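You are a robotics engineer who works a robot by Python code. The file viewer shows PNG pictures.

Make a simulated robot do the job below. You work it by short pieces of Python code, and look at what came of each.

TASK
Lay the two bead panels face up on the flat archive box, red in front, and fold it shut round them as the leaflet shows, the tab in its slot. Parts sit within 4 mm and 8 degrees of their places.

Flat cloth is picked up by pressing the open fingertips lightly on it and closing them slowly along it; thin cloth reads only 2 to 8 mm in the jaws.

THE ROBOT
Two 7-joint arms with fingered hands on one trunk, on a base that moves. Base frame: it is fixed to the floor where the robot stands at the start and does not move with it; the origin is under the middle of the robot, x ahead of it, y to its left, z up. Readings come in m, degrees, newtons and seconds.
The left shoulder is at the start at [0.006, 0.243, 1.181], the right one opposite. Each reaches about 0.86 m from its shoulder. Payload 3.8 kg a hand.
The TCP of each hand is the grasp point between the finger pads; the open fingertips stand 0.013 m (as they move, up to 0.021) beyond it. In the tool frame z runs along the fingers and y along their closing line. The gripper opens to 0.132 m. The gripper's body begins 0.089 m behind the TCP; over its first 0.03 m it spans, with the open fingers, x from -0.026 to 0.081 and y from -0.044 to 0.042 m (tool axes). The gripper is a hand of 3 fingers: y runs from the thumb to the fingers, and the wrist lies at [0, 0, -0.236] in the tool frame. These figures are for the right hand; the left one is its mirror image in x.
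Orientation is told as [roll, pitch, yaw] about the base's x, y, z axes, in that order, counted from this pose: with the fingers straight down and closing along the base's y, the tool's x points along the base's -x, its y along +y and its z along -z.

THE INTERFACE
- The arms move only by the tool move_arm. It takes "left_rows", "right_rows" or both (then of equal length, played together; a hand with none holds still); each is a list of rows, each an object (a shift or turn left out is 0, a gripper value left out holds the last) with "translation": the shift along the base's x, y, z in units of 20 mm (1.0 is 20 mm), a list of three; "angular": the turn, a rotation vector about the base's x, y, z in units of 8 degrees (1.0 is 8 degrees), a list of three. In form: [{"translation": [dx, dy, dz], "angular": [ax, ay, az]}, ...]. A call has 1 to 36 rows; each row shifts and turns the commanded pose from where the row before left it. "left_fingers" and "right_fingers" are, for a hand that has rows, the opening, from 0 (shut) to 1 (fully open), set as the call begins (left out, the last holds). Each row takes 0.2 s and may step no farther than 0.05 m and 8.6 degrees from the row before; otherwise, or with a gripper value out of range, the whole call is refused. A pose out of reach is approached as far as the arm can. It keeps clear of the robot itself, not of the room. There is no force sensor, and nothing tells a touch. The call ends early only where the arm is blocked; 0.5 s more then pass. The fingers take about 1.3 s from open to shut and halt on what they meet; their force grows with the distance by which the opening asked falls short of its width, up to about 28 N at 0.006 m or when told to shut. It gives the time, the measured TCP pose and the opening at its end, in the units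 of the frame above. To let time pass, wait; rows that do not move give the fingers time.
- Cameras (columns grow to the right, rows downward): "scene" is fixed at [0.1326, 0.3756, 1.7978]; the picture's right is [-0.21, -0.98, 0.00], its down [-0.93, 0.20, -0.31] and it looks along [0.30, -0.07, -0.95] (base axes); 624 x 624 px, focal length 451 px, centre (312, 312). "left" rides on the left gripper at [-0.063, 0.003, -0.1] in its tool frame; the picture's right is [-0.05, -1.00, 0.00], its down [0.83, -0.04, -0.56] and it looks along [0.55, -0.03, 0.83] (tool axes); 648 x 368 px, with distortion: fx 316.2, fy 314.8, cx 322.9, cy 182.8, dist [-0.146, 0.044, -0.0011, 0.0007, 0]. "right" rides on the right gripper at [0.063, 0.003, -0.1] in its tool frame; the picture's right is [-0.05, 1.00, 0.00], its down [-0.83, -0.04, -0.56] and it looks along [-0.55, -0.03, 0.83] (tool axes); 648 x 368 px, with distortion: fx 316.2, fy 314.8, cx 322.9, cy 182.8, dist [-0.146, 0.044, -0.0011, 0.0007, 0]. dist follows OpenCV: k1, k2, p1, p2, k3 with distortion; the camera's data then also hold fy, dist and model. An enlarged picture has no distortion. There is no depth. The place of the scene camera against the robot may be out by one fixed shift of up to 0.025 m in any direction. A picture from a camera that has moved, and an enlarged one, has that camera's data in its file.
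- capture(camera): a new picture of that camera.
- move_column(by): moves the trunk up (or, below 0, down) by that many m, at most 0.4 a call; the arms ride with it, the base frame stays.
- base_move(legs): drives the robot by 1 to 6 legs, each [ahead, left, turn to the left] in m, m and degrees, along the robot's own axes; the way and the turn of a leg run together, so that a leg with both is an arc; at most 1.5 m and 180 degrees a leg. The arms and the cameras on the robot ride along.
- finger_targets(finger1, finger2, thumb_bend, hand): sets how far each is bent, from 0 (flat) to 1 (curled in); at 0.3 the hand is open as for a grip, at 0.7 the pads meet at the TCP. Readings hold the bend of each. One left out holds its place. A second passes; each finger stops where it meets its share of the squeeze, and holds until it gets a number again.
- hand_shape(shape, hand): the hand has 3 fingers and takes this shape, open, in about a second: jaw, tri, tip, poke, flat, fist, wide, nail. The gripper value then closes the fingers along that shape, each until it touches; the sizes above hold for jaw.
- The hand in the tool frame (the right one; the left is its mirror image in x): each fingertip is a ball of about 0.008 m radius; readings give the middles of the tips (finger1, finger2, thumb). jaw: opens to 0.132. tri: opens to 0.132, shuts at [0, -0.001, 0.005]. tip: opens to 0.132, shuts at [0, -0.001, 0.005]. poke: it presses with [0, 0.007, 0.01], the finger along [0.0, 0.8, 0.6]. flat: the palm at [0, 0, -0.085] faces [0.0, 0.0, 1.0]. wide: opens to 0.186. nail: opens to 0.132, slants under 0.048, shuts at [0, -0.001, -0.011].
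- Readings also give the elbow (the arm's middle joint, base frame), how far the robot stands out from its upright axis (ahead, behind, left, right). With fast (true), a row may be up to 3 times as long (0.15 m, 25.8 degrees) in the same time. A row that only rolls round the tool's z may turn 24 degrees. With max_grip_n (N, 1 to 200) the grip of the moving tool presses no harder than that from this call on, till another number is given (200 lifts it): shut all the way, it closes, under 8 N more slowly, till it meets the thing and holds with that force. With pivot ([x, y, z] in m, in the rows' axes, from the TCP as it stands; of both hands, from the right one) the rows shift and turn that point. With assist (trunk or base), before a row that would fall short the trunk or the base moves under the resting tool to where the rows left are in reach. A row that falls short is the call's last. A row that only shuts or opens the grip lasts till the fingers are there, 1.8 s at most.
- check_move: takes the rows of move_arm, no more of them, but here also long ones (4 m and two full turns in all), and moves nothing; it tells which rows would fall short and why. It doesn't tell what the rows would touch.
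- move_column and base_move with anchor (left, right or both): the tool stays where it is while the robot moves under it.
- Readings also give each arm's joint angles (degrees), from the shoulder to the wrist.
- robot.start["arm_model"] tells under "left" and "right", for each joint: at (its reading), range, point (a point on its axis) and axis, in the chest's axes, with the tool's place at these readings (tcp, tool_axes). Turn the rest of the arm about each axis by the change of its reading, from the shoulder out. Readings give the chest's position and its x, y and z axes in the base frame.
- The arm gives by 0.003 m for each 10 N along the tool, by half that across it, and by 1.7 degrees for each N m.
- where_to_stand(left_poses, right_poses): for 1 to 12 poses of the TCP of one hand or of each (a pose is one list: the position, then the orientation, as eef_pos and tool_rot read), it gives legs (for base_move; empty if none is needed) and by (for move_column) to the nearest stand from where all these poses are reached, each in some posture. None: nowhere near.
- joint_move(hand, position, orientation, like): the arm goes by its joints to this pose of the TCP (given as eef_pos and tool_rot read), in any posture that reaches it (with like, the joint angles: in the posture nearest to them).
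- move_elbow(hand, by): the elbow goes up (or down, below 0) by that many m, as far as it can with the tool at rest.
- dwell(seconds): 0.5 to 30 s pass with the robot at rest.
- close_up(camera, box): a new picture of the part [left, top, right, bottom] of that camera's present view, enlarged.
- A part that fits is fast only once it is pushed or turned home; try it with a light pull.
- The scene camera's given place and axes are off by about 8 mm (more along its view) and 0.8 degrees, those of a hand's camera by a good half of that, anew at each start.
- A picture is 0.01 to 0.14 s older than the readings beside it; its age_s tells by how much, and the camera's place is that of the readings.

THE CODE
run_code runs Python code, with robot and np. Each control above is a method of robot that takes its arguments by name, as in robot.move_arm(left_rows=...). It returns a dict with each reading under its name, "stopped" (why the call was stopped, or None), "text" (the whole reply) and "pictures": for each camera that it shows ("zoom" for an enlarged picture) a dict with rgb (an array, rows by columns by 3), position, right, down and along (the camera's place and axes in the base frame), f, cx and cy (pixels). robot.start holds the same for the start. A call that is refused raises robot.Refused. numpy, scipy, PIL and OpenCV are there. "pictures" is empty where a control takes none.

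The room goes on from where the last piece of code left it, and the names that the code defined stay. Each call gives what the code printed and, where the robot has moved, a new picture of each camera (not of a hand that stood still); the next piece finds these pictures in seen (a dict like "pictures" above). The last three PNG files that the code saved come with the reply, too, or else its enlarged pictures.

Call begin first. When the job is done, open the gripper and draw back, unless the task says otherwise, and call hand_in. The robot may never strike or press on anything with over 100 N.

Request:
begin()

```text
The code runs in /workdir/runs/start0.
t: 0.0
left_eef_pos: [0.3352, 0.4757, 1.0417]
left_tool_rot: [0.0, -0.1, 0.0]
left_finger_gap: 0.132
left_shape: jaw
left_bend: [0.3, 0.3, 0.3]
left_fingertips: [[-0.0125, 0.0742, 0.0048], [0.012, 0.0737, 0.0048], [-0.0011, -0.0747, 0.0046]]
left_joint angles: [12.4, 112.8, -6.0, 107.4, -68.5, 82.8, -72.5]
left_elbow: [0.047, 0.5409, 1.3064]
right_eef_pos: [0.3651, 0.0708, 1.034]
right_tool_rot: [0.1, 0.1, -0.1]
right_finger_gap: 0.1319
right_shape: jaw
right_bend: [0.3, 0.3, 0.3]
right_fingertips: [[0.012, 0.0736, 0.0052], [-0.0118, 0.0736, 0.0052], [-0.0004, -0.0752, 0.0045]]
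right_joint angles: [105.7, 26.1, -72.9, 95.1, 100.6, -90.2, 1.3]
right_elbow: [0.3409, -0.2261, 1.2633]
trunk travel left (down, up): [-0.482, 0.0]
robot x, y, heading: [0.004, -0.0012, -0.1]
stands out: [0.425, 0.28, 0.612, 0.312]
chest position: [-0.0172, -0.0005, 1.1834]
chest axes: [[0.9927, 0.0, -0.121], [0.0, 1.0, 0.0], [0.121, 0.0, 0.9927]]
at 0 s; pictures: scene, right, left
```

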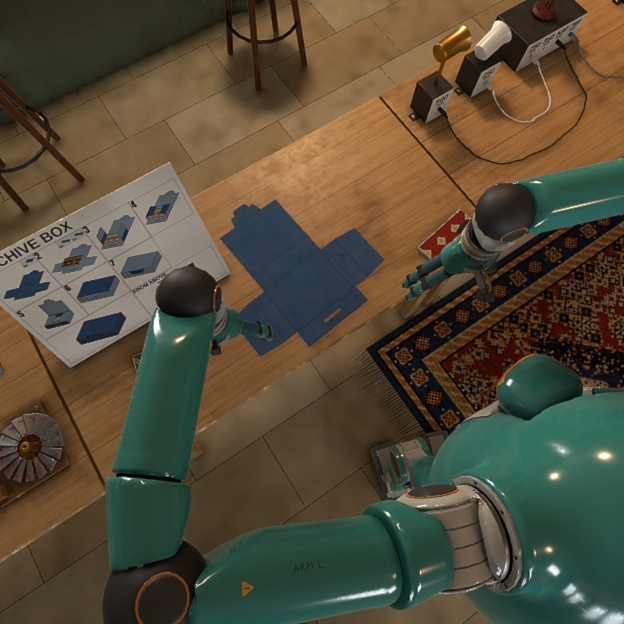

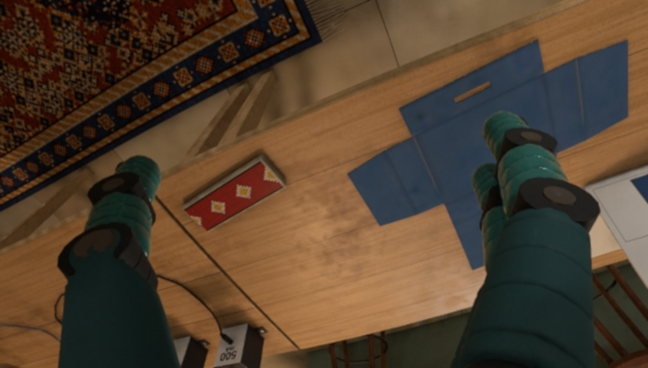

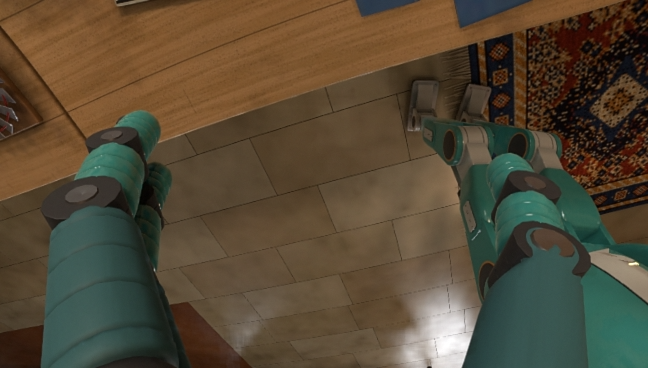

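```python
from PIL import Image
import cv2
def sv(p,name):
    Image.fromarray(p['rgb']).save(name)
r=robot.close_up(camera='scene',box=[0,150,240,390]); sv(r['pictures']['zoom'],'z1.png')
r=robot.close_up(camera='scene',box=[200,180,400,380]); sv(r['pictures']['zoom'],'z2.png')
print(r['text'])
print(robot.start.keys())
for k,v in robot.start['pictures'].items():
    print(k,{a:b for a,b in v.items() if a!='rgb'})
print(robot.start['arm_model'])
print(r['pictures']['zoom']['rgb'].shape)
```

```text
3.12 times; it has an f, cx and cy of its own
dict_keys(['stopped', 'text', 't', 'left_eef_pos', 'left_tool_rot', 'left_finger_gap', 'left_shape', 'left_bend', 'left_fingertips', 'left_joint angles', 'left_elbow', 'right_eef_pos', 'right_tool_rot', 'right_finger_gap', 'right_shape', 'right_bend', 'right_fingertips', 'right_joint angles', 'right_elbow', 'trunk travel left (down, up)', 'robot x, y, heading', 'stands out', 'chest position', 'chest axes', 'pictures', 'arm_model'])
scene {'position': array([0.1326, 0.3756, 1.7978]), 'right': array([-0.2111, -0.9775,  0.    ]), 'down': array([-0.9294,  0.2008, -0.3096]), 'along': array([ 0.3026, -0.0654, -0.9509]), 'f': 451.1, 'cx': 312.0, 'cy': 312.0, 'age_s': 0.136}
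right {'position': array([0.3024, 0.073 , 1.1327]), 'right': array([ 5.200e-02,  9.987e-01, -1.000e-04]), 'down': array([ 0.8309, -0.0433,  0.5547]), 'along': array([ 0.554 , -0.0289, -0.832 ]), 'f': 316.2, 'cx': 322.9, 'cy': 182.8, 'fy': 314.8, 'dist': array([-0.146 ,  0.044 , -0.0011,  0.0007,  0.    ]), 'model': 'radial', 'age_s': 0.121}
left {'position': array([0.398 , 0.4812, 1.1419]), 'right': array([ 5.220e-02, -9.986e-01,  9.000e-04]), 'down': array([-0.8311, -0.0429,  0.5545]), 'along': array([-0.5536, -0.0297, -0.8322]), 'f': 316.2, 'cx': 322.9, 'cy': 182.8, 'fy': 314.8, 'dist': array([-0.146 ,  0.044 , -0.0011,  0.0007,  0.    ]), 'model': 'radial', 'age_s': 0.13}
{'left': {'at': [12.43, 112.77, -5.98, 107.39, -68.48, 82.84, -72.47], 'range': [[-66.0, 170.0], [-23.0, 147.0], [-147.0, 147.0], [2.0, 144.0], [-164.0, 164.0], [-115.0, 115.0], [-172.0, 172.0]], 'point': [[0.02, 0.1739, 0.0], [0.0244, 0.2428, 0.0005], [0.0224, 0.332, 0.0377], [0.047, 0.5395, 0.1278], [0.1461, 0.537, 0.1388], [0.3393, 0.4766, 0.1369], [0.3459, 0.4766, 0.0823]], 'axis': [[0.0, -0.9553, -0.2955], [0.9766, -0.0636, 0.2056], [0.0209, -0.9227, -0.3849], [0.1114, 0.3848, -0.9163], [-0.9544, 0.2984, 0.0093], [0.2985, 0.9537, 0.0363], [-0.121, 0.0001, 0.9926]], 'slides': [False, False, False, False, False, False, False], 'tcp': [0.3679, 0.4766, -0.0977], 'tool_axes': [[-0.9926, -0.0005, -0.121], [-0.0005, 1.0, -0.0001], [0.121, -0.0001, -0.9926]]}, 'right': {'at': [105.67, 26.09, -72.94, 95.08, 100.62, -90.24, 1.28], 'range': [[-66.0, 170.0], [-23.0, 147.0], [-147.0, 147.0], [2.0, 144.0], [-164.0, 164.0], [-115.0, 115.0], [-172.0, 172.0]], 'point': [[0.02, -0.1739, 0.0], [0.0396, -0.2353, 0.0247], [0.1316, -0.2419, 0.0538], [0.3482, -0.228, 0.1225], [0.3744, -0.1322, 0.1317], [0.3701, 0.0701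, 0.1321], [0.3767, 0.0702, 0.0775]], 'axis': [[0.0, -0.9553, 0.2955], [0.2701, -0.2845, -0.9198], [0.9513, -0.069, 0.3006], [-0.3019, -0.0084, 0.9533], [-0.0212, 0.9998, 0.0021], [0.9924, 0.0208, 0.1212], [0.1212, 0.0005, -0.9926]], 'slides': [False, False, False, False, False, False, False], 'tcp': [0.3987, 0.0703, -0.1025], 'tool_axes': [[-0.9926, 0.0016, -0.1212], [0.0015, 1.0, 0.0007], [0.1212, 0.0005, -0.9926]]}}
(624, 624, 3)
at 0 s; pictures: z1.png, z2.png
```

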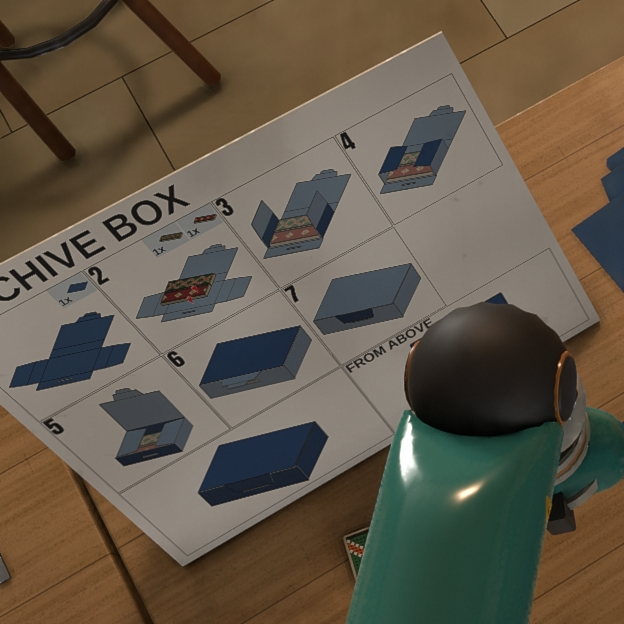

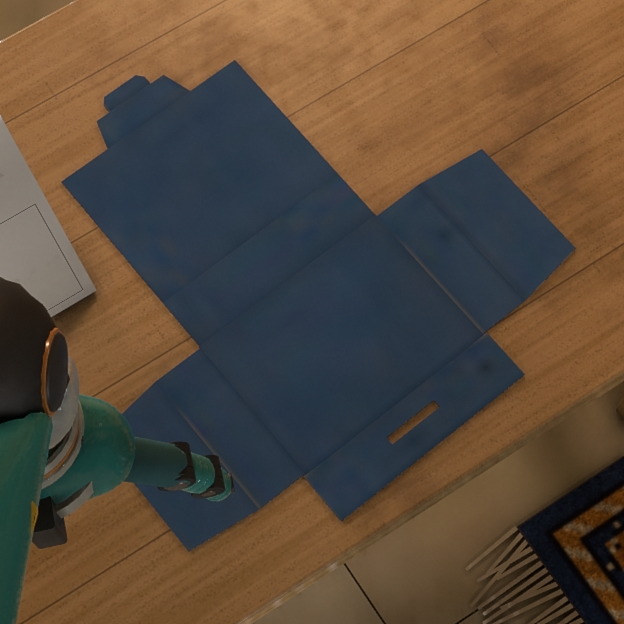

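```python
r=robot.close_up(camera='scene',box=[0,220,110,330]); sv(r['pictures']['zoom'],'z1.png')
r=robot.close_up(camera='scene',box=[85,170,195,280]); sv(r['pictures']['zoom'],'z2.png')
r=robot.close_up(camera='scene',box=[35,245,170,380]); sv(r['pictures']['zoom'],'z3.png')
```

```text
at 0 s; pictures: z1.png, z2.png, z3.png
```

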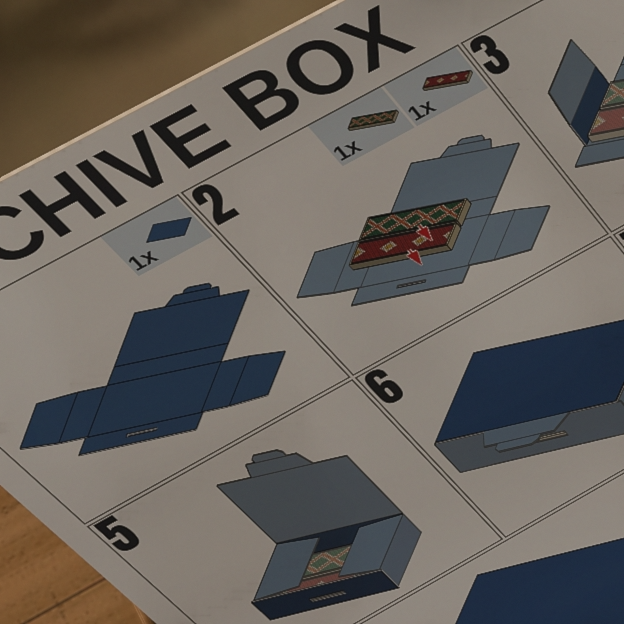

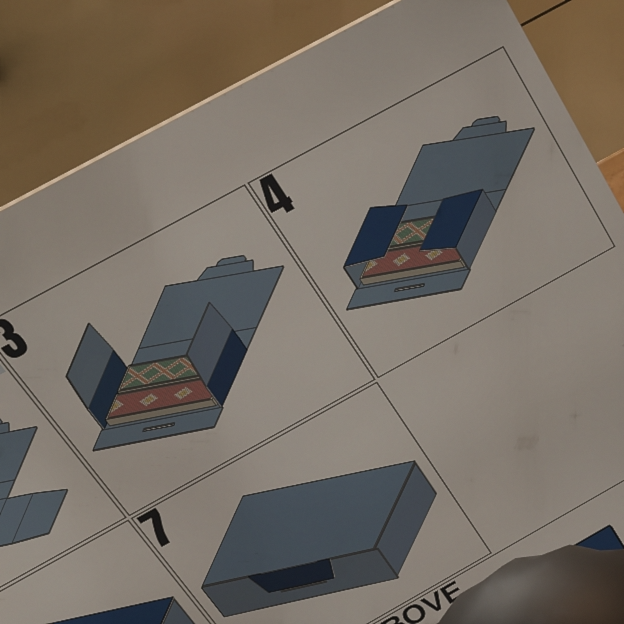

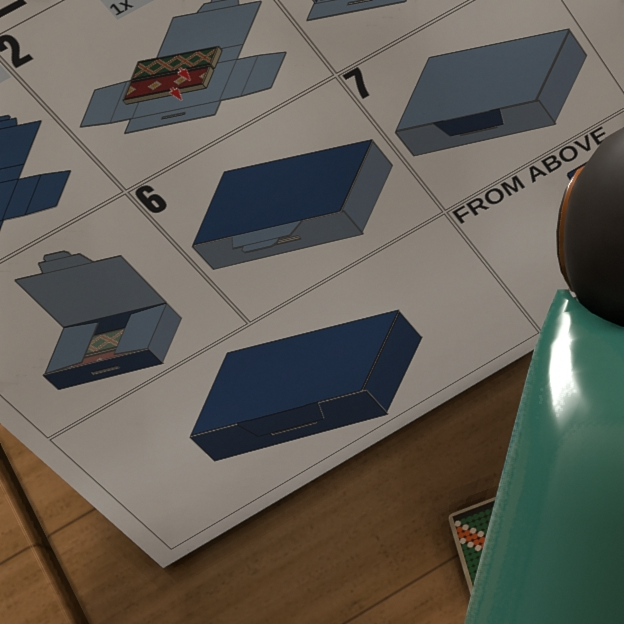

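```python
def ray(p,u,v):
    if 'dist' in p and p.get('dist') is not None:
        K=np.array([[p['f'],0,p['cx']],[0,p.get('fy',p['f']),p['cy']],[0,0,1]])
        x,y=cv2.undistortPointsIter(np.array([[[u,v]]],float),K,np.array(p['dist']),None,None,(3,100,1e-9))[0,0]
    else:
        x=(u-p['cx'])/p['f']; y=(v-p['cy'])/p.get('fy',p['f'])
    d=np.array(p['along'])+x*np.array(p['right'])+y*np.array(p['down'])
    return np.array(p['position']),d/np.linalg.norm(d)
def onz(p,u,v,z):
    o,d=ray(p,u,v); return o+d*(z-o[2])/d[2]
def tri(*obs):
    A=np.zeros((3,3));b=np.zeros(3);rs=[]
    for p,u,v in obs:
        o,d=ray(p,u,v); M=np.eye(3)-np.outer(d,d); A+=M;b+=M@o;rs.append((o,M))
    X=np.linalg.solve(A,b)
    return X,[round(float(np.linalg.norm(M@(X-o))),4) for o,M in rs]
def proj(p,X):
    X=np.atleast_2d(X)-np.array(p['position'])
    c=np.stack([X@p['right'],X@p['down'],X@p['along']],1)
    x=c[:,0]/c[:,2];y=c[:,1]/c[:,2]
    if p.get('dist') is not None:
        k1,k2,p1,p2,k3=p['dist']; r2=x*x+y*y; f=1+k1*r2+k2*r2*r2+k3*r2**3
        x,y=x*f+2*p1*x*y+p2*(r2+2*x*x), y*f+p1*(r2+2*y*y)+2*p2*x*y
    return np.stack([p['cx']+p['f']*x,p['cy']+p.get('fy',p['f'])*y],1)
np.set_printoptions(precision=4,suppress=True,linewidth=150)
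Z=robot.close_up(camera='scene',box=[200,180,400,380])['pictures']['zoom']
R0=robot.start['pictures']['right']; L0=robot.start['pictures']['left']; S0=robot.start['pictures']['scene']
prs=[((524,375),(400,108)),((343,521),(539,40)),((575,247),(348,174)),((482,150),(381,225)),((190,551),(627,40)),((378,216),(444,203))]
for a,b in prs: print(tri((Z,*a),(R0,*b)))
print(tri((Z,343,521),(L0,461,27)),tri((Z,190,551),(L0,362,16)))
```

```text
(array([0.4579, 0.1637, 0.7481]), [0.0091, 0.0091])
(array([0.3718, 0.3264, 0.7562]), [0.0079, 0.0079])
(array([0.5662, 0.0937, 0.7285]), [0.0085, 0.0085])
(array([0.6695, 0.1486, 0.7311]), [0.008, 0.008])
(array([0.3742, 0.4443, 0.7514]), [0.0083, 0.0083])
(array([0.6222, 0.2479, 0.7404]), [0.0085, 0.0085])
(array([0.3706, 0.3303, 0.7862]), [0.0027, 0.0027]) (array([0.3713, 0.4413, 0.8003]), [0.0006, 0.0006])
at 0 s; pictures: 007_zoom.png
```

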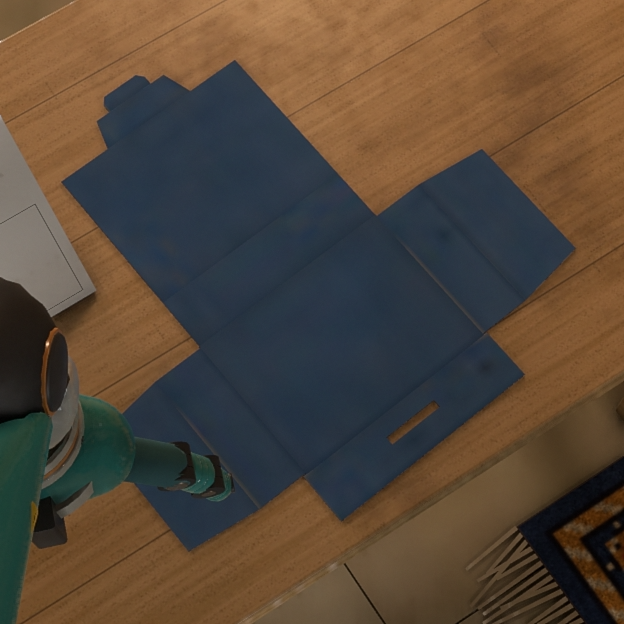

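```python
from scipy.spatial.transform import Rotation as Rot
RB=np.diag([-1.,1,-1])
def rpy2R(r): return Rot.from_euler('xyz',r,degrees=True).as_matrix()@RB
def R2rpy(R): return Rot.from_matrix(R@RB).as_euler('xyz',degrees=True)
for n,(u,v) in dict(edge1=(0,558),edge2=(270,382),edge3=(470,250),red=(445,235),green=(140,362),leaf1=(229,272),leaf2=(72,366),leaf3=(170,163),tab=(240,208)).items():
    print(n,onz(S0,u,v,0.75))
for n,(u,v) in dict(foot=(385,450),foot2=(395,495),legR=(405,318),legL=(198,452)).items():
    print(n,onz(S0,u,v,0.0))
print(robot.start['text'])
import inspect
print([a for a in dir(robot) if not a.startswith('_')])
```

```text
edge1 [0.0781 1.0495 0.75  ]
edge2 [0.3193 0.4351 0.75  ]
edge3 [ 0.5437 -0.1266  0.75  ]
red [ 0.5981 -0.077   0.75  ]
green [0.4305 0.7261 0.75  ]
leaf1 [0.6135 0.4853 0.75  ]
leaf2 [0.4546 0.8833 0.75  ]
leaf3 [0.9673 0.5929 0.75  ]
tab [0.7885 0.4284 0.75  ]
foot [0.1053 0.0968 0.    ]
foot2 [-0.0566  0.1021  0.    ]
legR [ 0.597  -0.1219  0.    ]
legL [0.2485 0.7945 0.    ]
t: 0.0
left_eef_pos: [0.3352, 0.4757, 1.0417]
left_tool_rot: [0.0, -0.1, 0.0]
left_finger_gap: 0.132
left_shape: jaw
left_bend: [0.3, 0.3, 0.3]
left_fingertips: [[-0.0125, 0.0742, 0.0048], [0.012, 0.0737, 0.0048], [-0.0011, -0.0747, 0.0046]]
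left_joint angles: [12.4, 112.8, -6.0, 107.4, -68.5, 82.8, -72.5]
left_elbow: [0.047, 0.5409, 1.3064]
right_eef_pos: [0.3651, 0.0708, 1.034]
right_tool_rot: [0.1, 0.1, -0.1]
right_finger_gap: 0.1319
right_shape: jaw
right_bend: [0.3, 0.3, 0.3]
right_fingertips: [[0.012, 0.0736, 0.0052], [-0.0118, 0.0736, 0.0052], [-0.0004, -0.0752, 0.0045]]
right_joint angles: [105.7, 26.1, -72.9, 95.1, 100.6, -90.2, 1.3]
right_elbow: [0.3409, -0.2261, 1.2633]
trunk travel left (down, up): [-0.482, 0.0]
robot x, y, heading: [0.004, -0.0012, -0.1]
stands out: [0.425, 0.28, 0.612, 0.312]
chest position: [-0.0172, -0.0005, 1.1834]
chest axes: [[0.9927, 0.0, -0.121], [0.0, 1.0, 0.0], [0.121, 0.0, 0.9927]]
['Refused', 'start']
at 0 s; pictures: none, as the robot has not moved
```

```python
r=robot.base_move(legs=[[0.08,0.07,0],[0,0,28]])
print(r['text'])
```

```text
t: 2.8
left_eef_pos: [0.1532, 0.649, 1.0432]
left_tool_rot: [0.1, 0.0, 28.0]
left_finger_gap: 0.132
left_shape: jaw
left_bend: [0.3, 0.3, 0.3]
left_fingertips: [[-0.0125, 0.0742, 0.0048], [0.012, 0.0737, 0.0048], [-0.0011, -0.0747, 0.0046]]
left_joint angles: [12.4, 112.8, -6.0, 107.4, -68.4, 82.8, -72.5]
left_elbow: [-0.1334, 0.5686, 1.3064]
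right_eef_pos: [0.3709, 0.3042, 1.0336]
right_tool_rot: [0.0, 0.0, 27.9]
right_finger_gap: 0.1319
right_shape: jaw
right_bend: [0.3, 0.3, 0.3]
right_fingertips: [[0.012, 0.0736, 0.0052], [-0.0118, 0.0736, 0.0052], [-0.0004, -0.0752, 0.0045]]
right_joint angles: [105.7, 26.1, -73.0, 95.1, 100.6, -90.3, 1.3]
right_elbow: [0.4905, 0.0297, 1.2651]
trunk travel left (down, up): [-0.482, 0.0]
robot x, y, heading: [0.0788, 0.0679, 28.0]
stands out: [0.425, 0.28, 0.612, 0.312]
chest position: [0.0647, 0.0613, 1.1838]
chest axes: [[0.8763, 0.4662, -0.1213], [-0.4696, 0.8829, 0.0002], [0.1072, 0.0568, 0.9926]]
at 3 s; pictures: scene, right, left
```

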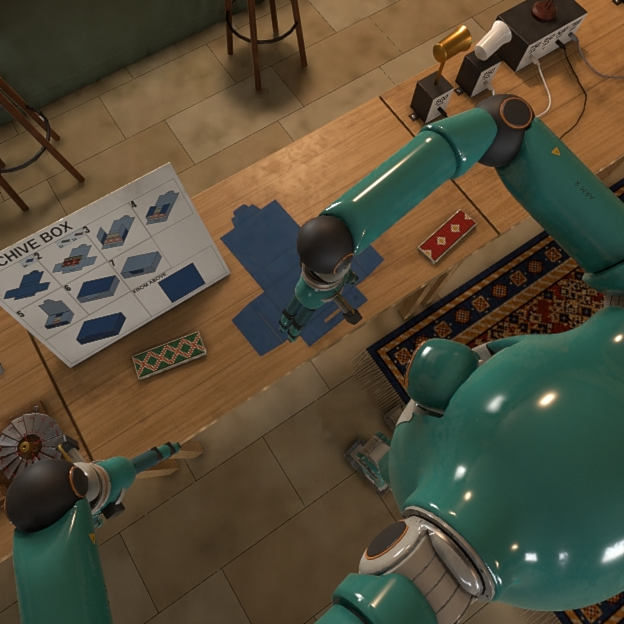

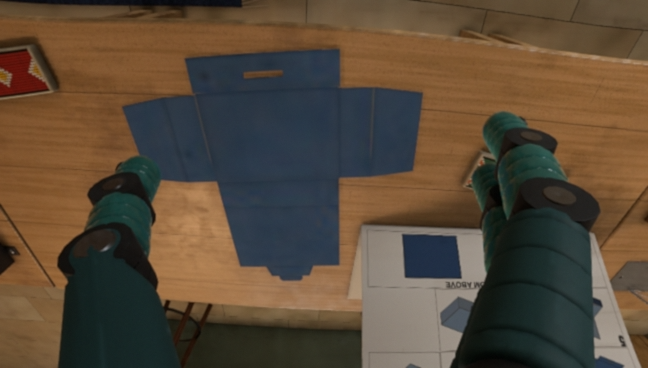

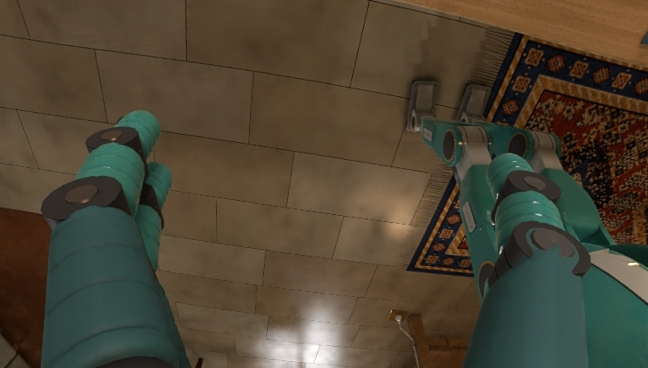

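```python
R1=seen['right']; S1=seen['scene']
def zoom(cam,box,name=None):
    p=robot.close_up(camera=cam,box=[int(b) for b in box])['pictures']['zoom']
    if name: sv(p,name)
    return p
RZ1=zoom('right',[100,30,440,290],'z1.png')
SZg=zoom('scene',[120,305,220,405],'z2.png')
SZr=zoom('scene',[397,187,497,287],'z3.png')
print(RZ1['rgb'].shape,{a:b for a,b in RZ1.items() if a!='rgb'})
```

```text
(372, 648, 3) {'position': array([0.3129, 0.2756, 1.1328]), 'right': array([-0.4223,  0.9064, -0.0002]), 'down': array([0.7541, 0.3515, 0.5547]), 'along': array([ 0.5029,  0.2341, -0.832 ]), 'f': 409.6, 'cx': 403.7, 'cy': 219.2, 'age_s': 0.108}
at 3 s; pictures: z1.png, z2.png, z3.png
```

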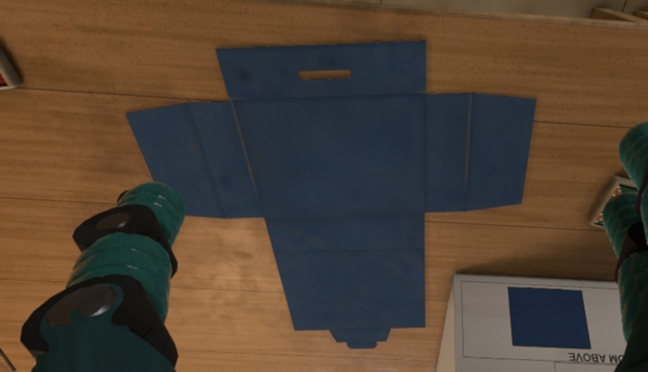

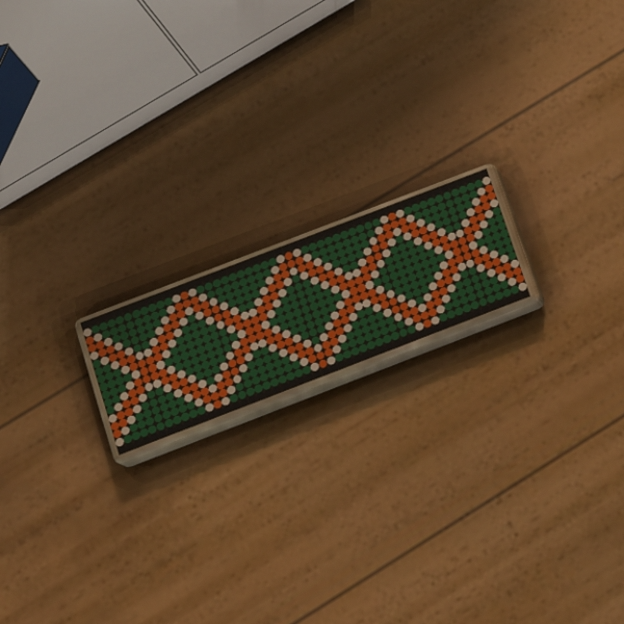

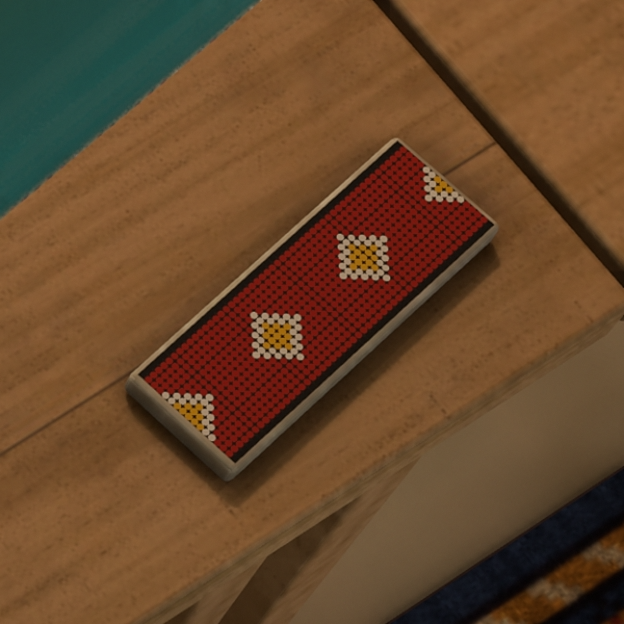

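```python
import time, pickle
ST={'r':r}
def upd(r):
    if 'left_eef_pos' in r: ST['r']=r
    return r
def pose(h):
    r=ST['r']; return np.array(r[h+'_eef_pos']),rpy2R(r[h+'_tool_rot'])
TH=28.0; ORG=np.array([0.5,0.29,0.0])
def Rz(a): return Rot.from_euler('z',a,degrees=True).as_matrix()
def Rx(a): return Rot.from_euler('x',a,degrees=True).as_matrix()
def Ry(a): return Rot.from_euler('y',a,degrees=True).as_matrix()
def W(x,y=None,z=None):
    p=np.array(x,float) if y is None else np.array([x,y,z],float)
    return ORG+p@Rz(TH).T
def Wi(p): return (np.array(p)-ORG)@Rz(TH)
def WR(M): return Rz(TH)@M@RB     # M: rotation in the work frame from the fingers-down pose
def rows_for(p0,R0_,wps,step=0.03,astep=7.0,ns=None):
    rows=[];cnt=[]
    for i,(p,R) in enumerate(wps):
        d=np.array(p)-p0; rv=Rot.from_matrix(R@R0_.T).as_rotvec(degrees=True)
        n=max(1,int(np.ceil(np.linalg.norm(d)/step-1e-6)),int(np.ceil(np.linalg.norm(rv)/astep-1e-6))) if ns is None else ns[i]
        cnt.append(n)
        for k in range(n): rows.append({'translation':(d/n/0.02).tolist(),'angular':(rv/n/8).tolist()})
        p0=np.array(p);R0_=R
    return rows,cnt
def show(r,hands=('left','right')):
    for h in hands:
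        p,R=pose(h)
        print(h,'W',Wi(p),'rpyW',R2rpy(Rz(-TH)@R).round(1),'gap',r[h+'_finger_gap'],'q',r[h+'_joint angles'])
    if r.get('stopped'): print('STOPPED',r['stopped'])
def mv(h,wps,f=None,step=0.03,astep=7.0,quiet=False,**kw):
    if isinstance(wps,tuple): wps=[wps]
    p0,R0_=pose(h)
    rows,_=rows_for(p0,R0_,wps,step,astep)
    for i in range(0,len(rows),36):
        a={h+'_rows':rows[i:i+36]}
        if f is not None: a[h+'_fingers']=f
        r=upd(robot.move_arm(**a,**kw))
        if r.get('stopped'): break
    e=pose(h)[0]-wps[-1][0]; ea=np.linalg.norm(Rot.from_matrix(pose(h)[1]@wps[-1][1].T).as_rotvec(degrees=True))
    if not quiet or r.get('stopped'):
        show(r,(h,)); print('  errW mm',(e@Rz(TH)*1000).round(1),'deg',round(ea,2))
    return r
def chk(h,wps,step=0.2,astep=40):
    if isinstance(wps,tuple): wps=[wps]
    p0,R0_=pose(h); rows,_=rows_for(p0,R0_,wps,step,astep)
    r=robot.check_move(**{h+'_rows':rows}); print(r['text']); return r
print(Wi(pose('right')[0]),Wi(pose('left')[0]))
r=mv('right',(W(-0.06,-0.08,0.96),WR(np.eye(3))))
print(r['text'])
```

```text
[-0.1073  0.0731  1.0336] [-0.1377  0.4798  1.0432]
right W [-0.0594 -0.0801  0.9591] rpyW [0. 0. 0.] gap 0.1319 q [91.9, 48.1, -76.7, 106.7, 93.0, -84.8, -12.4]
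  errW mm [ 0.6 -0.1 -0.9] deg 0.0
t: 4.4
left_eef_pos: [0.1528, 0.6474, 1.0424]
left_tool_rot: [0.1, 0.0, 28.1]
left_finger_gap: 0.132
left_shape: jaw
left_bend: [0.3, 0.3, 0.3]
left_fingertips: [[-0.0125, 0.0742, 0.0048], [0.012, 0.0737, 0.0048], [-0.0011, -0.0747, 0.0046]]
left_joint angles: [12.4, 112.7, -5.9, 107.4, -68.5, 82.9, -72.5]
left_elbow: [-0.1337, 0.5644, 1.3065]
right_eef_pos: [0.4852, 0.1914, 0.9591]
right_tool_rot: [0.0, 0.0, 28.0]
right_finger_gap: 0.1319
right_shape: jaw
right_bend: [0.3, 0.3, 0.3]
right_fingertips: [[0.012, 0.0736, 0.0052], [-0.0118, 0.0736, 0.0052], [-0.0004, -0.0752, 0.0045]]
right_joint angles: [91.9, 48.1, -76.7, 106.7, 93.0, -84.8, -12.4]
right_elbow: [0.5363, -0.1016, 1.2218]
right joints allow a turn about the tool's z of: [180.0, -160.0]
trunk travel left (down, up): [-0.482, 0.0]
robot x, y, heading: [0.0787, 0.0679, 28.0]
stands out: [0.457, 0.28, 0.612, 0.428]
chest position: [0.0644, 0.0612, 1.1839]
chest axes: [[0.8762, 0.4666, -0.1207], [-0.4701, 0.8826, 0.0001], [0.1066, 0.0567, 0.9927]]
at 4 s; pictures: scene, right
```

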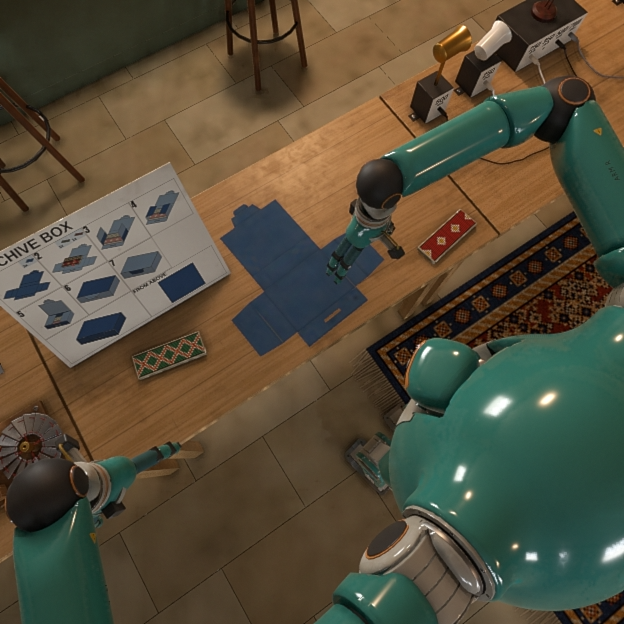

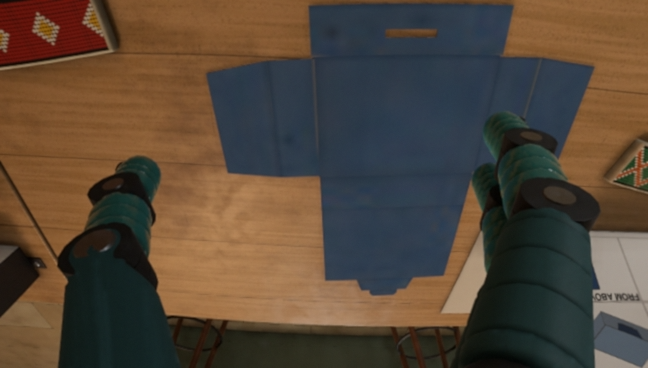

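```python
VIEWS=[]
def grab(cam,tag=''):
    p=robot.capture(camera=cam)['pictures'][cam]
    p['cam']=cam; p['tag']=tag
    if cam!='scene': p['tcp']=pose(cam)
    return p
VIEWS.append(grab('right'))
for pos,M in [((-0.06,0.0,0.92),np.eye(3)),((0.08,0.0,0.86),np.eye(3)),((0.05,-0.08,0.90),Rz(60)),((0.03,-0.06,0.88),Rz(100))]:
    mv('right',(W(pos),WR(M)))
    VIEWS.append(grab('right'))
im=np.vstack([np.hstack([VIEWS[1]['rgb'],VIEWS[2]['rgb']]),np.hstack([VIEWS[3]['rgb'],VIEWS[4]['rgb']])])
Image.fromarray(im).save('m.png')
```

```text
right W [-0.0623  0.001   0.9188] rpyW [-0.1  0.  -0.1] gap 0.1319 q [91.6, 33.2, -79.0, 97.1, 88.6, -83.3, -7.4]
  errW mm [-2.3  1.  -1.2] deg 0.14
right W [0.0818 0.0011 0.8613] rpyW [0.1 0.3 0.1] gap 0.1319 q [89.1, 16.7, -79.3, 48.8, 88.5, -80.0, -40.4]
  errW mm [1.8 1.1 1.3] deg 0.33
right W [ 0.0485 -0.0806  0.9002] rpyW [ 0.1 -0.3 60.1] gap 0.1319 q [88.8, 37.3, -79.8, 76.6, 90.3, -80.8, -92.9]
  errW mm [-1.5 -0.6  0.2] deg 0.33
right W [ 0.0303 -0.0605  0.8804] rpyW [ -0.3   0.1 100.3] gap 0.1319 q [87.8, 35.2, -81.1, 79.4, 88.3, -79.2, -128.1]
  errW mm [ 0.3 -0.5  0.4] deg 0.44
at 11 s; pictures: scene, right, m.png
```

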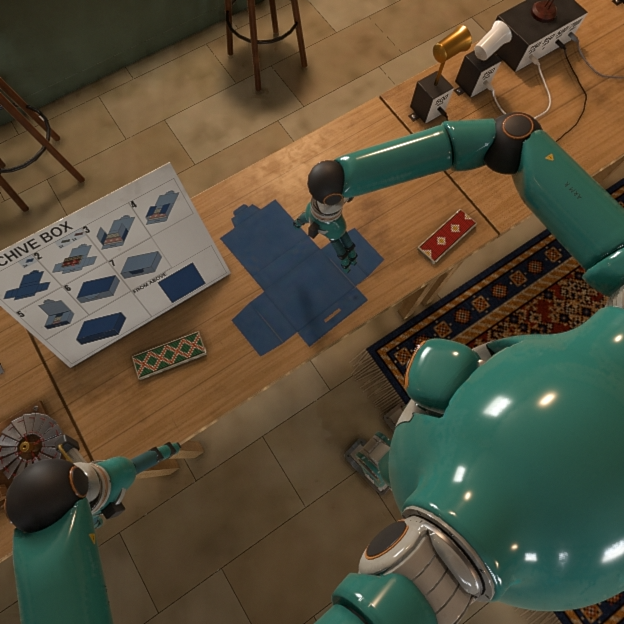

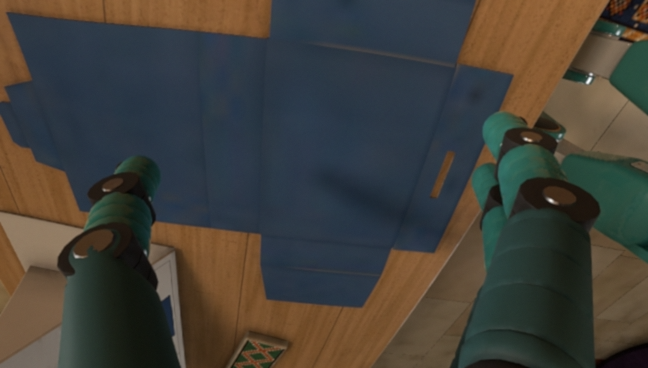

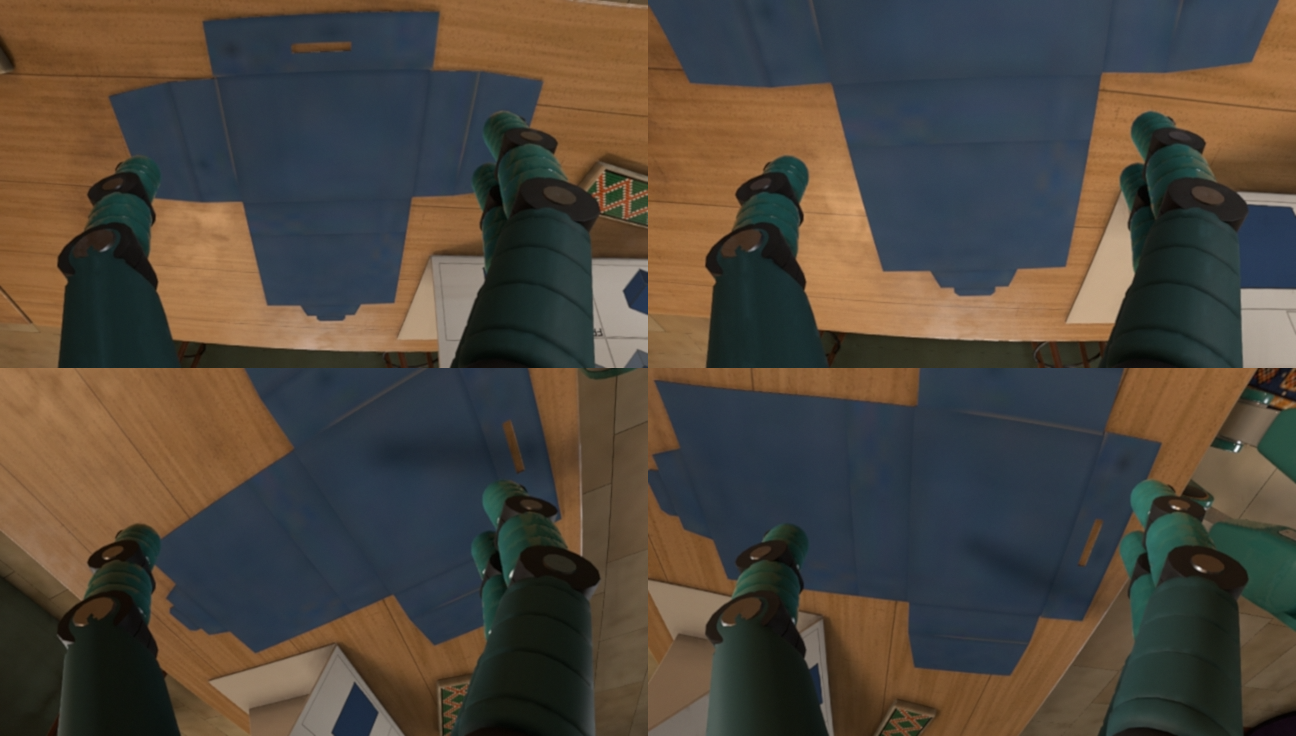

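```python
mv('right',(W(-0.08,-0.36,0.93),WR(Rz(10))))
VIEWS.append(grab('right','red'))
chk('left',[(W(-0.12,0.36,1.0),WR(Rz(90))),(W(-0.06,0.1,0.95),WR(Rz(179)))])
```

```text
right W [-0.0802 -0.3596  0.9288] rpyW [ 0.4 -0.1  9.7] gap 0.1319 q [76.1, 88.9, -77.5, 113.1, 94.5, -74.3, -58.9]
  errW mm [-0.2  0.4 -1.2] deg 0.51
every row is in reach
left fingertips at the last pose, as now bent (base frame): [[0.423, 0.28, 0.944], [0.444, 0.291, 0.944], [0.366, 0.418, 0.946]]
at 14 s; pictures: scene, right
```

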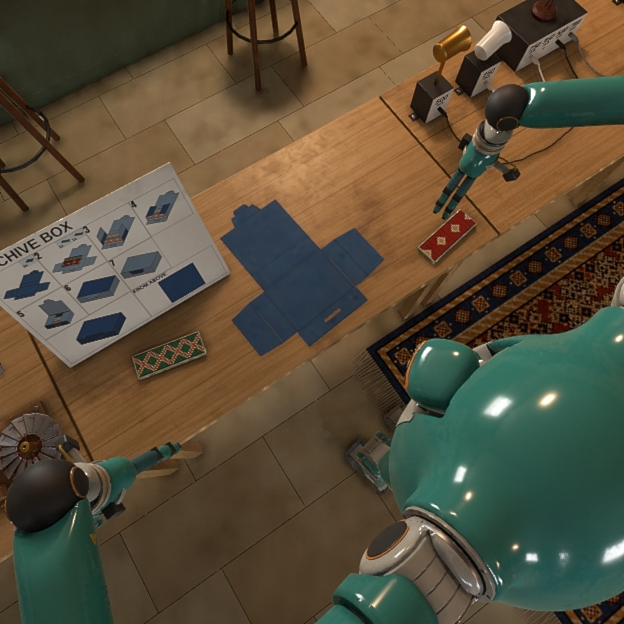

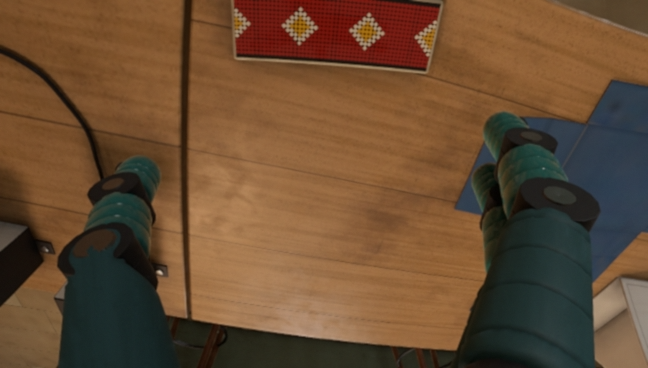

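```python
S2=grab('scene'); SZ2=zoom('scene',[205,185,395,375]); SZ2['cam']='scene'
mv('left',[(W(-0.12,0.40,1.0),WR(Rz(90))),(W(-0.10,0.36,0.95),WR(Rz(170)))])
VIEWS.append(grab('left','green'))
n0=len(VIEWS)
for pos,M in [((-0.06,0.0,0.92),Rz(180)),((0.06,0.02,0.87),Rz(178)),((0.03,0.06,0.90),Rz(120)),((0.0,0.08,0.88),Rz(80))]:
    mv('left',(W(pos),WR(M)))
    VIEWS.append(grab('left'))
V=VIEWS[n0:]
im=np.vstack([np.hstack([V[0]['rgb'],V[1]['rgb']]),np.hstack([V[2]['rgb'],VIEWS[n0-1]['rgb']])])
Image.fromarray(im).save('m.png')
```

```text
left W [-0.1001  0.3608  0.9473] rpyW [ -0.2   0.  170. ] gap 0.132 q [41.6, 80.2, -28.4, 117.0, -93.3, 96.4, 123.6]
  errW mm [-0.1  0.8 -2.7] deg 0.2
left W [-0.0611 -0.0015  0.9227] rpyW [   0.3   -0.2 -179.9] gap 0.132 q [75.9, 25.6, -57.4, 95.6, -106.6, 102.6, 169.3]
  errW mm [-1.1 -1.5  2.7] deg 0.37
left W [0.0578 0.0198 0.8689] rpyW [  0.1   0.3 178. ] gap 0.132 q [79.0, 19.9, -60.4, 62.0, -109.8, 91.4, 142.1]
  errW mm [-2.2 -0.2 -1.1] deg 0.32
left W [0.0335 0.0598 0.9009] rpyW [ -0.3   0.  120. ] gap 0.132 q [79.4, 31.2, -63.0, 78.4, -103.5, 92.9, 90.5]
  errW mm [ 3.5 -0.2  0.9] deg 0.3
left W [0.0001 0.0814 0.8795] rpyW [-0.1  0.2 79.9] gap 0.132 q [76.5, 37.1, -66.3, 88.9, -102.6, 89.7, 55.2]
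  errW mm [ 0.1  1.4 -0.5] deg 0.24
at 28 s; pictures: scene, left, m.png
```

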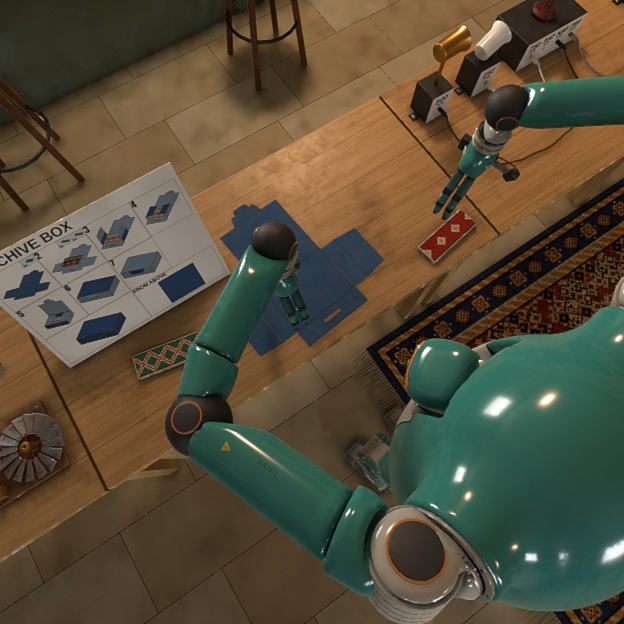

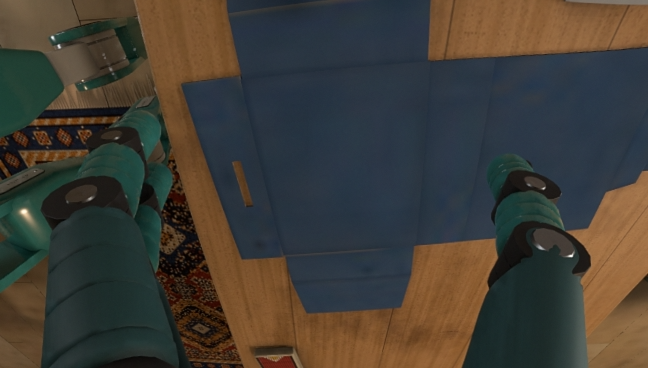

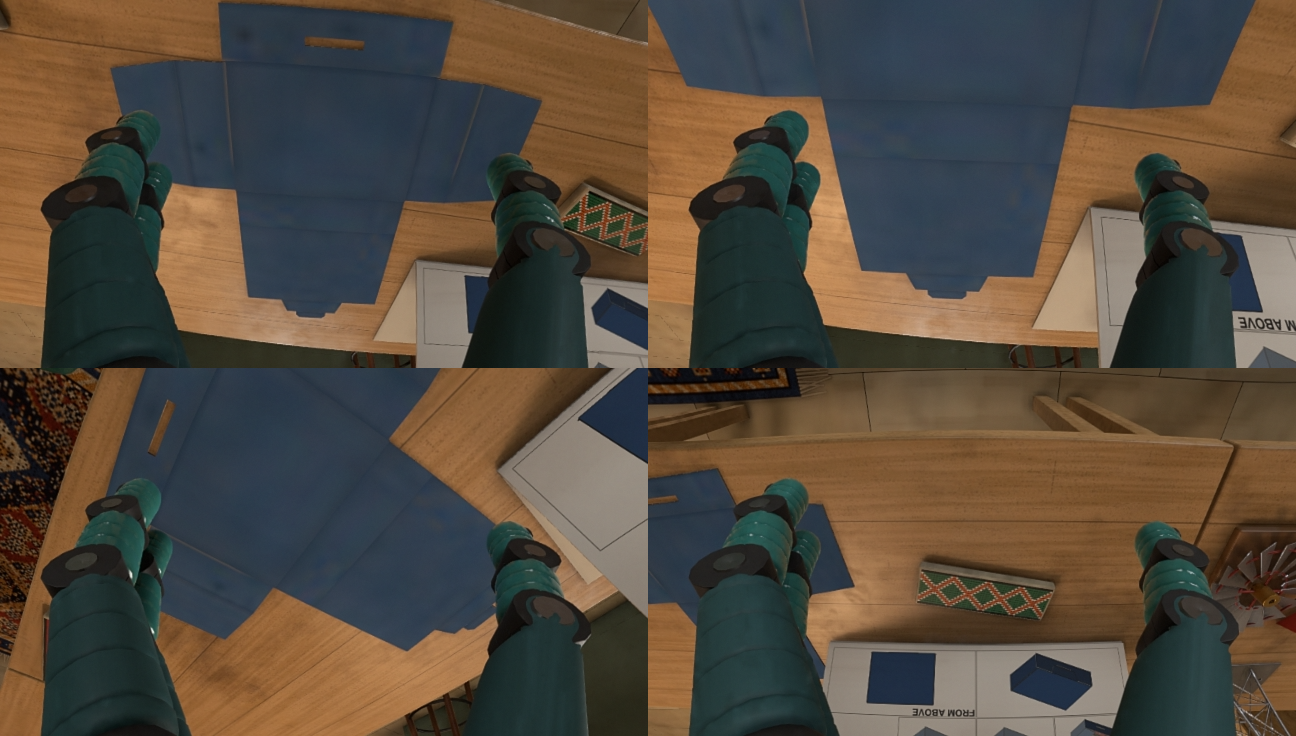

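```python
def ortho(p,z,xr=(-0.15,0.35),yr=(-0.25,0.25),s=2000):
    xs=xr[1]-(np.arange(int((xr[1]-xr[0])*s))+0.5)/s; ys=yr[1]-(np.arange(int((yr[1]-yr[0])*s))+0.5)/s
    X,Y=np.meshgrid(xs,ys,indexing='ij')
    P=W(np.stack([X.ravel(),Y.ravel(),np.full(X.size,z)],1))
    uv=proj(p,P).astype(np.float32).reshape(X.shape+(2,))
    c=(P-p['position'])@p['along']; rr=np.linalg.norm(P-p['position'],axis=1)
    uv[(c/rr<0.55).reshape(X.shape)]=-10
    return cv2.remap(p['rgb'],uv[...,0],uv[...,1],cv2.INTER_CUBIC)
def grid(im,xr,yr,s,d=0.05):
    im=im.copy()
    for x in np.arange(np.ceil(xr[0]/d-1e-6)*d,xr[1],d):
        v=int(round((xr[1]-x)*s)); cv2.line(im,(0,v),(12,v),(255,255,0),1); cv2.putText(im,'%.0f'%(x*1000),(14,v+4),0,0.4,(255,255,0),1)
    for y in np.arange(np.ceil(yr[0]/d-1e-6)*d,yr[1],d):
        u=int(round((yr[1]-y)*s)); cv2.line(im,(u,0),(u,12),(255,255,0),1); cv2.putText(im,'%.0f'%(y*1000),(u-10,24),0,0.4,(255,255,0),1)
    return im
Image.fromarray(grid(ortho(SZ2,0.75),(-0.15,0.35),(-0.25,0.25),2000)).save('z1.png')
Image.fromarray(grid(ortho(VIEWS[1],0.75),(-0.15,0.35),(-0.25,0.25),2000)).save('z2.png')
```

```text
at 28 s; pictures: z1.png, z2.png
```

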